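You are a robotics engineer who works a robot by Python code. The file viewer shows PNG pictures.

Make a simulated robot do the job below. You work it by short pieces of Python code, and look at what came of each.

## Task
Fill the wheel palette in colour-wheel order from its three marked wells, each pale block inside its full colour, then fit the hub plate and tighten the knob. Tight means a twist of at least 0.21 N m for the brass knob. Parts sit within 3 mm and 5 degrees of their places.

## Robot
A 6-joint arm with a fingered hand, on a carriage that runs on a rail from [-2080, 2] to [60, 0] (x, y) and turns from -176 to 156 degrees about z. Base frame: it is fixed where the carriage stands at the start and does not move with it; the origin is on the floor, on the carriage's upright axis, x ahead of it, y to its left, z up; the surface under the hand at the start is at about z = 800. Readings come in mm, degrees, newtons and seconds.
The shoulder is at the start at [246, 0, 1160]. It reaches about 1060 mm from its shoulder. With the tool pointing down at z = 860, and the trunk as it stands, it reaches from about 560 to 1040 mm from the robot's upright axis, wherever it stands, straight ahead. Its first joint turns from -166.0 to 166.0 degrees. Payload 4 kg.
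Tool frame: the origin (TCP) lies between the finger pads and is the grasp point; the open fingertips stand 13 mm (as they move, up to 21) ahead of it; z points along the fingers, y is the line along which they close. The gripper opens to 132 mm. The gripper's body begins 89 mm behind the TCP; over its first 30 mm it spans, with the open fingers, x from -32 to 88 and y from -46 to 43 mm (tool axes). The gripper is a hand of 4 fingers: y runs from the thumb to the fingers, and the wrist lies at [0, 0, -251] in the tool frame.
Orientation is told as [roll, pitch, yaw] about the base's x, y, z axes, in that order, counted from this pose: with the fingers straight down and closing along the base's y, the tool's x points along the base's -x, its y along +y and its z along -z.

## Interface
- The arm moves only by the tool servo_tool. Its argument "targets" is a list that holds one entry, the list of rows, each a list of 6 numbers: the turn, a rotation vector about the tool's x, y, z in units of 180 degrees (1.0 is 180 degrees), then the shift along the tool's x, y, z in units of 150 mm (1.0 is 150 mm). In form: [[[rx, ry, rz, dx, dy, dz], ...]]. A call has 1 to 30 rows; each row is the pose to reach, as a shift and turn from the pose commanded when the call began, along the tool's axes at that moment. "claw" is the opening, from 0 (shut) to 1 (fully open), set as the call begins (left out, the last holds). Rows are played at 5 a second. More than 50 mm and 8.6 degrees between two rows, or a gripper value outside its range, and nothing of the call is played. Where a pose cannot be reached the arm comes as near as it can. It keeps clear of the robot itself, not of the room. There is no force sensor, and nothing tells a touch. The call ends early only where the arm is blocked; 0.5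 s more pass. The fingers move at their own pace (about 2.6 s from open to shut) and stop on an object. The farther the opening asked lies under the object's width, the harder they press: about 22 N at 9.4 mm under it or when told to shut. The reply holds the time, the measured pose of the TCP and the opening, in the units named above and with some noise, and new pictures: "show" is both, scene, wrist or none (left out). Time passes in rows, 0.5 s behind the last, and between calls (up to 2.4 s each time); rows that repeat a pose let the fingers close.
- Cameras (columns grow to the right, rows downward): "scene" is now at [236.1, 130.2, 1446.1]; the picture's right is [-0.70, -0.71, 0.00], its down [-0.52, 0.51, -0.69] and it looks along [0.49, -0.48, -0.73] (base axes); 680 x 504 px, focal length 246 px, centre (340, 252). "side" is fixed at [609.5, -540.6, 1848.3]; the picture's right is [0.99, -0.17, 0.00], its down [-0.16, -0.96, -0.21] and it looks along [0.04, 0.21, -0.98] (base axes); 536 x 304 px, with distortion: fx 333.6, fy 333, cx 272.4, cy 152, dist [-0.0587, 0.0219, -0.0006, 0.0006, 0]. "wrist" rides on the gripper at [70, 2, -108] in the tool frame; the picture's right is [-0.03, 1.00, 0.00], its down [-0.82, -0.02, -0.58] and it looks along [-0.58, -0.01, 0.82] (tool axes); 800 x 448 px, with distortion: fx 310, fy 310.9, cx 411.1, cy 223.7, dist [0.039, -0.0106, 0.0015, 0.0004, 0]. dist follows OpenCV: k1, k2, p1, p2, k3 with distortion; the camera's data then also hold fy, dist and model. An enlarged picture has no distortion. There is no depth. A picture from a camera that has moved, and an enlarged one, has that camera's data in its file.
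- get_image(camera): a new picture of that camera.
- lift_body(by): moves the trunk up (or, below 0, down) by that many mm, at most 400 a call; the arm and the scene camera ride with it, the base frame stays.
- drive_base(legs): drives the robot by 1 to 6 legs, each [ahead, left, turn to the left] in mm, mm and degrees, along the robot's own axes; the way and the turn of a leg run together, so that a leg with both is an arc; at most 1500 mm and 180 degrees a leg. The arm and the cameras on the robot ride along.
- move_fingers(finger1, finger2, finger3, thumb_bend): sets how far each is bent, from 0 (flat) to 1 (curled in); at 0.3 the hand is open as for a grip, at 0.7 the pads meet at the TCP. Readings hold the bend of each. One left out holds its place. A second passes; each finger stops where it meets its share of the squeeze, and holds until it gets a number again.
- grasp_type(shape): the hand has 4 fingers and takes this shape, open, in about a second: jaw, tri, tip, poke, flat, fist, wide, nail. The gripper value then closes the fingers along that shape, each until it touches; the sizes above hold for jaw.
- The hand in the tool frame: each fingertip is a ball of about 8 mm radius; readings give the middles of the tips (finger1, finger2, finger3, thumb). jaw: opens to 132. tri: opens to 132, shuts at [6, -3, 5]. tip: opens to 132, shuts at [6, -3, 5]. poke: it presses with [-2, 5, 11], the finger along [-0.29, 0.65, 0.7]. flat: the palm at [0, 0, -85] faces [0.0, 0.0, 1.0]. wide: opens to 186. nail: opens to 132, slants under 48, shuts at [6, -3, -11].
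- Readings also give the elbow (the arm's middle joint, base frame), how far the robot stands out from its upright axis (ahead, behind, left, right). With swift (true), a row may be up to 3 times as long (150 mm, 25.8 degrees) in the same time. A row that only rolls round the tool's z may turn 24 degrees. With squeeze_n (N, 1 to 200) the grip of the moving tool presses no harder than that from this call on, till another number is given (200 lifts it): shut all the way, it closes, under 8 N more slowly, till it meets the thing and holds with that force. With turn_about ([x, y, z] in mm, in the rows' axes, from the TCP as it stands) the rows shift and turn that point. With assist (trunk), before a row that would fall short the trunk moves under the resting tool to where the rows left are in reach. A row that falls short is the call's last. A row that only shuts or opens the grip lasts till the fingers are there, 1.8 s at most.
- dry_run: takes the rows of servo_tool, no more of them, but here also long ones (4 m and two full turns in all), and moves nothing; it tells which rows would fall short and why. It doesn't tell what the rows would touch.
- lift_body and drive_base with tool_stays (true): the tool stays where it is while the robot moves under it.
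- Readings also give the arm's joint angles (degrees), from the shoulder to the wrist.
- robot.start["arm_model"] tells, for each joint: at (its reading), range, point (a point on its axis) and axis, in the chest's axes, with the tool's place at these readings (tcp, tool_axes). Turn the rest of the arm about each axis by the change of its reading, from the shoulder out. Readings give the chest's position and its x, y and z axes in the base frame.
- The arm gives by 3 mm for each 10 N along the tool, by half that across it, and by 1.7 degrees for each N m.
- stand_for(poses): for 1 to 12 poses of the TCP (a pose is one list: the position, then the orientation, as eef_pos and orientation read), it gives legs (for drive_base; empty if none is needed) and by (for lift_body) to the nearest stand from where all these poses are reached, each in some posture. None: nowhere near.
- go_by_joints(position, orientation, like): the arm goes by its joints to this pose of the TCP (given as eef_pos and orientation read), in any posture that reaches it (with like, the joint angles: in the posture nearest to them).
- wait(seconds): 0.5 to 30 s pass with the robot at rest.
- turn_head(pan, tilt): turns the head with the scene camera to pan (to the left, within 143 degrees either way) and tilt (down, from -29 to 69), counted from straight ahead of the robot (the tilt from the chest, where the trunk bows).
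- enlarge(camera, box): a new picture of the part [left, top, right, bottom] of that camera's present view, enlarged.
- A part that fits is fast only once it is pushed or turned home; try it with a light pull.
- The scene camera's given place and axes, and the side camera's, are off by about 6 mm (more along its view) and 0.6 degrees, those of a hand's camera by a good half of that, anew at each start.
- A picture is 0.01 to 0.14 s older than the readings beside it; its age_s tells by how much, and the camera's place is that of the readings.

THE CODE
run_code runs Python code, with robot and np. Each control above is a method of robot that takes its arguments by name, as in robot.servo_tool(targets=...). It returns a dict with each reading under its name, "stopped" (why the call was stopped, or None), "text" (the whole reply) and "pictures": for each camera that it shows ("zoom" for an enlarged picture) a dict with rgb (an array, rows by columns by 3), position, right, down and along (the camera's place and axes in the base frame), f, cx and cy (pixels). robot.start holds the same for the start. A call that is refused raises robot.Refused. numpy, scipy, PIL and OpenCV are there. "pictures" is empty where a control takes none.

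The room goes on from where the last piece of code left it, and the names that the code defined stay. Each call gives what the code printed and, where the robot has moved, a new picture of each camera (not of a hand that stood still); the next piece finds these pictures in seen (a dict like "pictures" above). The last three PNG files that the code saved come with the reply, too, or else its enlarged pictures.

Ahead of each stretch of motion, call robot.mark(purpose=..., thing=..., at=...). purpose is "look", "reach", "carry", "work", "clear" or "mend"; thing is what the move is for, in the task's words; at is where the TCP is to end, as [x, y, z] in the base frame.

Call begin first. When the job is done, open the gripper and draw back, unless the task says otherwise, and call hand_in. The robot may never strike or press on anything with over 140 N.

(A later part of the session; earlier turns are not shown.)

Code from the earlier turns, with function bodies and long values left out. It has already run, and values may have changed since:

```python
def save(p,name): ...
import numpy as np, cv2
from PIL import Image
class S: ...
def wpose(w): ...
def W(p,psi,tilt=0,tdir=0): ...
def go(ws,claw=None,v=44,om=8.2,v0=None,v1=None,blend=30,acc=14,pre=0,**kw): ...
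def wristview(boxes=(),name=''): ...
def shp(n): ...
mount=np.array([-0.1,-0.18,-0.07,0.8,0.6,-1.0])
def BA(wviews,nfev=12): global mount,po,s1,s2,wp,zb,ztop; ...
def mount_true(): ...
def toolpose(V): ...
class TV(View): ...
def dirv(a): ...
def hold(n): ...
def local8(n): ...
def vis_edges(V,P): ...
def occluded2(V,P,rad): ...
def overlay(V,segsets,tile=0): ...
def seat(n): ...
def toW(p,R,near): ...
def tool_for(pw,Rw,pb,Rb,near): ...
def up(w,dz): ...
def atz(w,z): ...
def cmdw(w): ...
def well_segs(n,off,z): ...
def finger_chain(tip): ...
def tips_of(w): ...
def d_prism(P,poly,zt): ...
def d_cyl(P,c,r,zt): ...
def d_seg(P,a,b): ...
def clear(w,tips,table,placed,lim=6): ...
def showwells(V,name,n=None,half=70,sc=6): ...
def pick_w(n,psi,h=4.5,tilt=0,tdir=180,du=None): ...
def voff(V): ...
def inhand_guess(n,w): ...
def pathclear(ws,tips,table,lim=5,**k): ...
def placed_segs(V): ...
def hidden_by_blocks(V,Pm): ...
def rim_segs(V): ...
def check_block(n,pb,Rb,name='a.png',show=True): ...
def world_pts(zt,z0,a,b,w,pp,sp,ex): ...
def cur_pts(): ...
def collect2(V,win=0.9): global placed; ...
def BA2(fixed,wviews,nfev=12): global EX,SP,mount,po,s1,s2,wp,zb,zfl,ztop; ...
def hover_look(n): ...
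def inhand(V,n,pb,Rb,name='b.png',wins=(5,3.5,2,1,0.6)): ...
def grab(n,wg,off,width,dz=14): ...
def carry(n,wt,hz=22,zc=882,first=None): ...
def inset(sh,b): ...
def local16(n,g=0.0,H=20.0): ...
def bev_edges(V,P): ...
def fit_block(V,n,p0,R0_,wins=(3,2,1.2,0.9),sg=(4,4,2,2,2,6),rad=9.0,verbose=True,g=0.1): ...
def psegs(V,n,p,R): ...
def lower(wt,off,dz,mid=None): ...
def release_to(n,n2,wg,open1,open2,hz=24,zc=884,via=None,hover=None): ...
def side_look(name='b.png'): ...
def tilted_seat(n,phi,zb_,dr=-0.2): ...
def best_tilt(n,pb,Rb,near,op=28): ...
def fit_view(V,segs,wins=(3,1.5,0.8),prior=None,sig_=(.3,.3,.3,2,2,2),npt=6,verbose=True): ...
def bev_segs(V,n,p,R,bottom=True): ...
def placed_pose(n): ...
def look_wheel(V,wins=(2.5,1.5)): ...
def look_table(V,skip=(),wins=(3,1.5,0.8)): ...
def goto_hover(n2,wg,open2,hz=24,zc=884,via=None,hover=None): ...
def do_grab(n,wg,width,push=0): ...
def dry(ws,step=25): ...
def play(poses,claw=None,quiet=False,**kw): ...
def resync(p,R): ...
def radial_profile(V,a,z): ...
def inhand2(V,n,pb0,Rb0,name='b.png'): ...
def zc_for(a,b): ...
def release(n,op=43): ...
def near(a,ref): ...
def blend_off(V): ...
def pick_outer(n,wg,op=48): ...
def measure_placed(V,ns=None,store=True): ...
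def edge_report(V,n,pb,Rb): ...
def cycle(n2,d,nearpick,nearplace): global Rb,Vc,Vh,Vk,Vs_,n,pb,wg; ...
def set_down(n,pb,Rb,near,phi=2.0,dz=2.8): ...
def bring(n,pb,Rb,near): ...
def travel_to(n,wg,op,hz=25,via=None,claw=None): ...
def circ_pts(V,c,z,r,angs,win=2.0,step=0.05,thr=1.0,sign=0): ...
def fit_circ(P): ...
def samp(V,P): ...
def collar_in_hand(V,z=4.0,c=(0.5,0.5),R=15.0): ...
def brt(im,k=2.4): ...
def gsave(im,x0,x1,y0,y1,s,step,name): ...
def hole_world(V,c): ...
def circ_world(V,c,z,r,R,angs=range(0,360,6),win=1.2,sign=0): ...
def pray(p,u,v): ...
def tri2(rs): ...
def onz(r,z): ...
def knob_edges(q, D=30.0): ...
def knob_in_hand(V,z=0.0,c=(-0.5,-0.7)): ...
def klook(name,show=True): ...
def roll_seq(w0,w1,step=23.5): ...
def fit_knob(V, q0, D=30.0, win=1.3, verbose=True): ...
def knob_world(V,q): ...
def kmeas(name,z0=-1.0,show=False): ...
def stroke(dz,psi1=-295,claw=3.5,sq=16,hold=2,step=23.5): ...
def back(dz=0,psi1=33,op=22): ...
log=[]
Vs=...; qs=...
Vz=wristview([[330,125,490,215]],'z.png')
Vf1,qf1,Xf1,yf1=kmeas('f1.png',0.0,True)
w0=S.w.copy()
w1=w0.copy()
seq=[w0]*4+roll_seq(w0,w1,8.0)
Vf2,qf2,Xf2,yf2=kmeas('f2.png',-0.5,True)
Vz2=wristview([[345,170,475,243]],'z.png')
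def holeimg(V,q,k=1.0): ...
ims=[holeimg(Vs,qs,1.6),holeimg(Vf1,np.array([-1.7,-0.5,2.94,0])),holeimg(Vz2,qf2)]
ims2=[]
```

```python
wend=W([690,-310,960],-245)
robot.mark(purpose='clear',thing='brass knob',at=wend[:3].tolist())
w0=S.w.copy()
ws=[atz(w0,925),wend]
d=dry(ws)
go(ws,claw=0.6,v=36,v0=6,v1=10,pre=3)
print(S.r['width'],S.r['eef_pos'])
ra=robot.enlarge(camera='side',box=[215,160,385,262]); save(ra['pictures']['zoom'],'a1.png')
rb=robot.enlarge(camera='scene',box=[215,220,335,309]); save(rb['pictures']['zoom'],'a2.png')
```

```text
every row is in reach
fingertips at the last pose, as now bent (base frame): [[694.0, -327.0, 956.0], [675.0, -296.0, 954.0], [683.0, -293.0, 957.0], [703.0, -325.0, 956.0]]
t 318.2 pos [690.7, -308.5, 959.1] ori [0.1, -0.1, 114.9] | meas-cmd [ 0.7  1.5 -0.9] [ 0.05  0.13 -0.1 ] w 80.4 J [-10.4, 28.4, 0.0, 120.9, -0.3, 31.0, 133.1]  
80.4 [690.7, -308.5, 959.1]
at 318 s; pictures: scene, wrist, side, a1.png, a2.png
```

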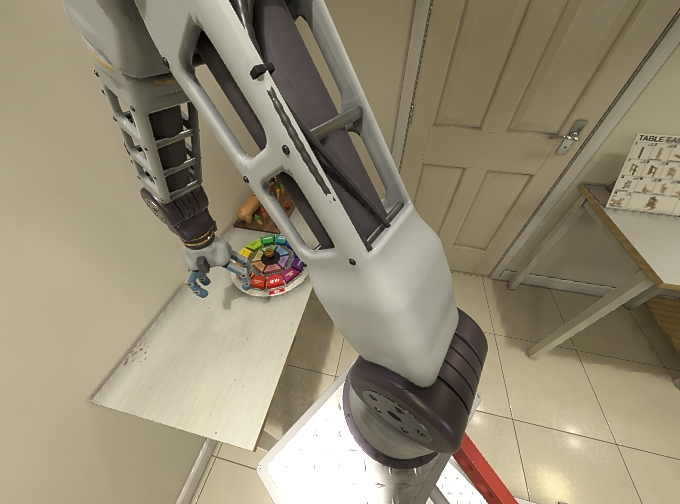

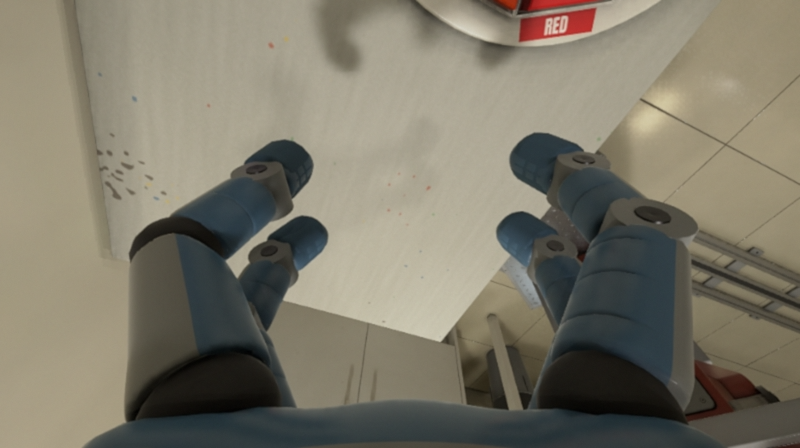

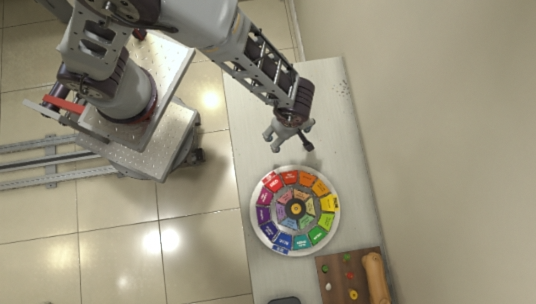

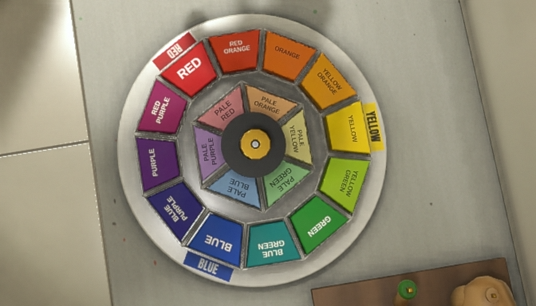

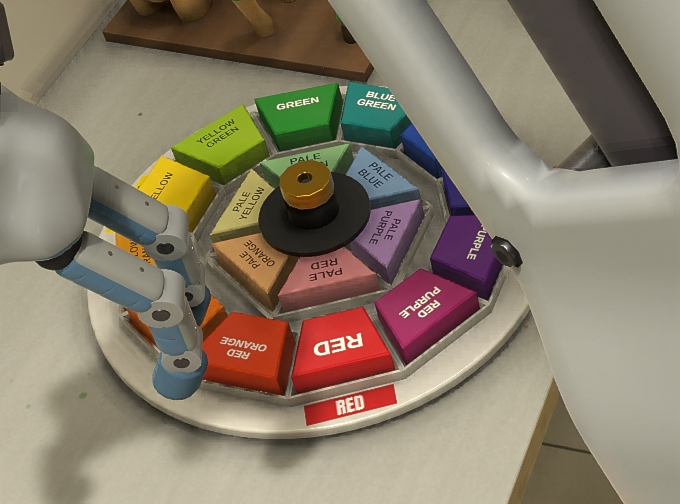

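```python
try:
    Vend=side_look('end.png')
    print(type(Vend))
    measure_placed(Vend if not isinstance(Vend,tuple) else Vend[0])
except Exception as ex:
    import traceback; traceback.print_exc()
rk=robot.enlarge(camera='side',box=[276,197,316,220]); save(rk['pictures']['zoom'],'a3.png')
s0=robot.start['pictures']['side']['rgb']; s1=robot.get_image(camera='side')['pictures']['side']['rgb']
Image.fromarray(np.vstack([s0[150:,200:440],s1[150:,200:440]])).resize((720,924),Image.LANCZOS).save('cmp.png')
```

```text
<class 'View'>
pO r-0.5 s0.2 t0.1 g-0.6 | pG r0.5 s0.8 t0.2 g-0.6 | pP r0.2 s-0.4 t-0.1 g-0.2 | pY r-0.1 s0.0 t-0.4 g-0.5 | pB r-0.1 s-0.2 t0.7 g-0.6 | pR r0.0 s-0.0 t-0.4 g-0.5 | RO r0.6 s-0.1 t0.0 g-0.6 | YO r0.6 s0.8 t-0.0 g-0.5 | P r0.7 s0.5 t-0.4 g-0.5 | Y r0.9 s0.6 t0.0 g-0.7 | O r-0.3 s0.1 t-0.8 g-0.6 | R r0.5 s0.7 t-0.3 g-0.9 | G r-0.1 s0.1 t-0.6 g-0.7 | YG r-0.3 s0.1 t0.0 g-0.6 | BG r0.3 s0.6 t-0.1 g-0.8 | B r0.5 s0.5 t-0.0 g-0.7 | BP r0.7 s-0.4 t-0.4 g-0.4 | RP r0.7 s-1.2 t0.9 g-0.8
at 318 s; pictures: end.png, a3.png, cmp.png
```

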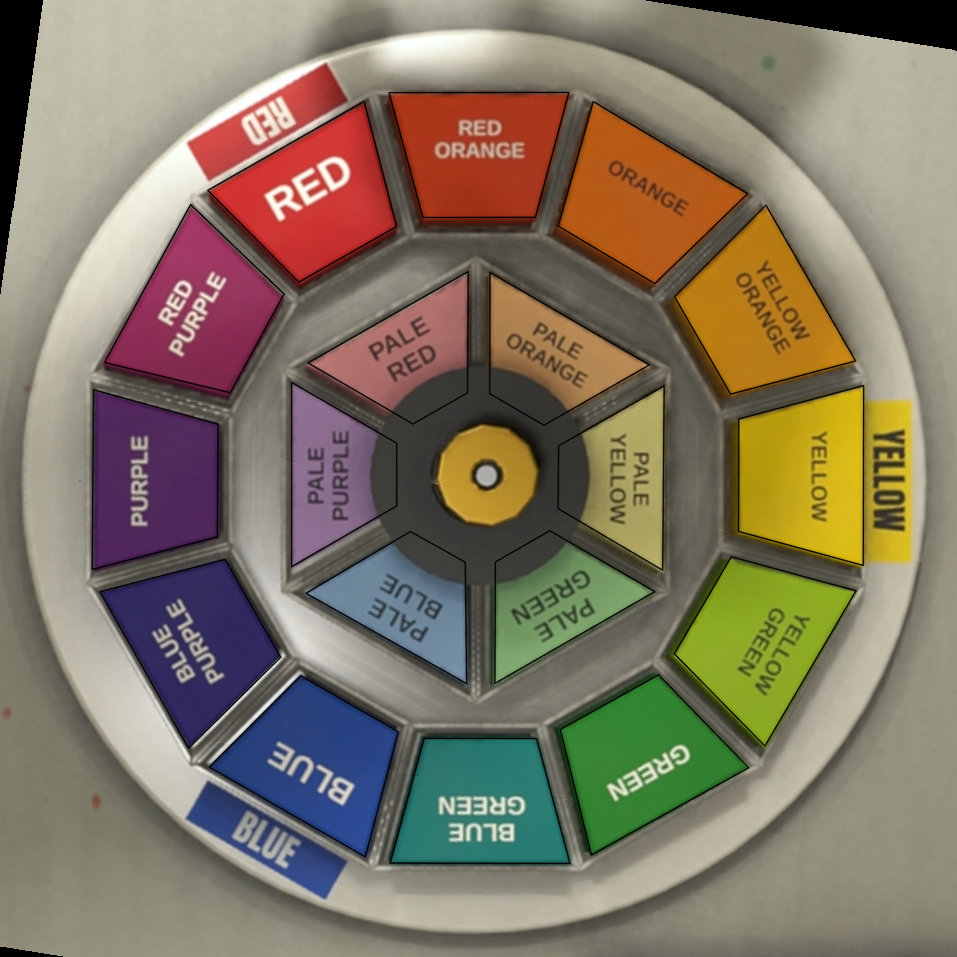

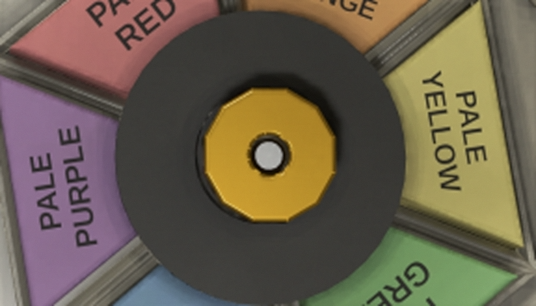

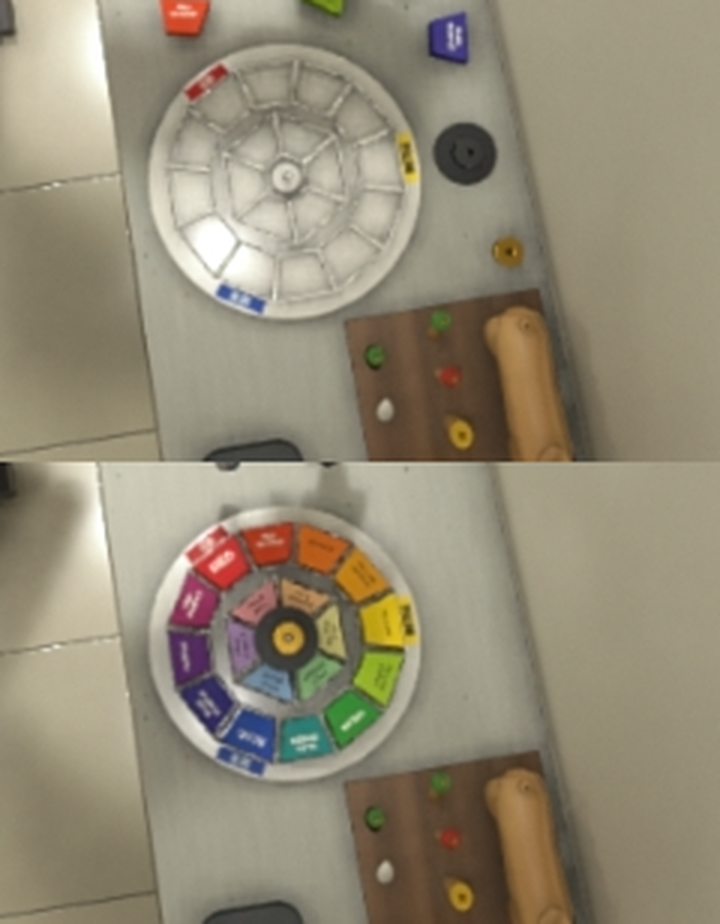

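Request:
hand_in()

```text
Handed in.
```

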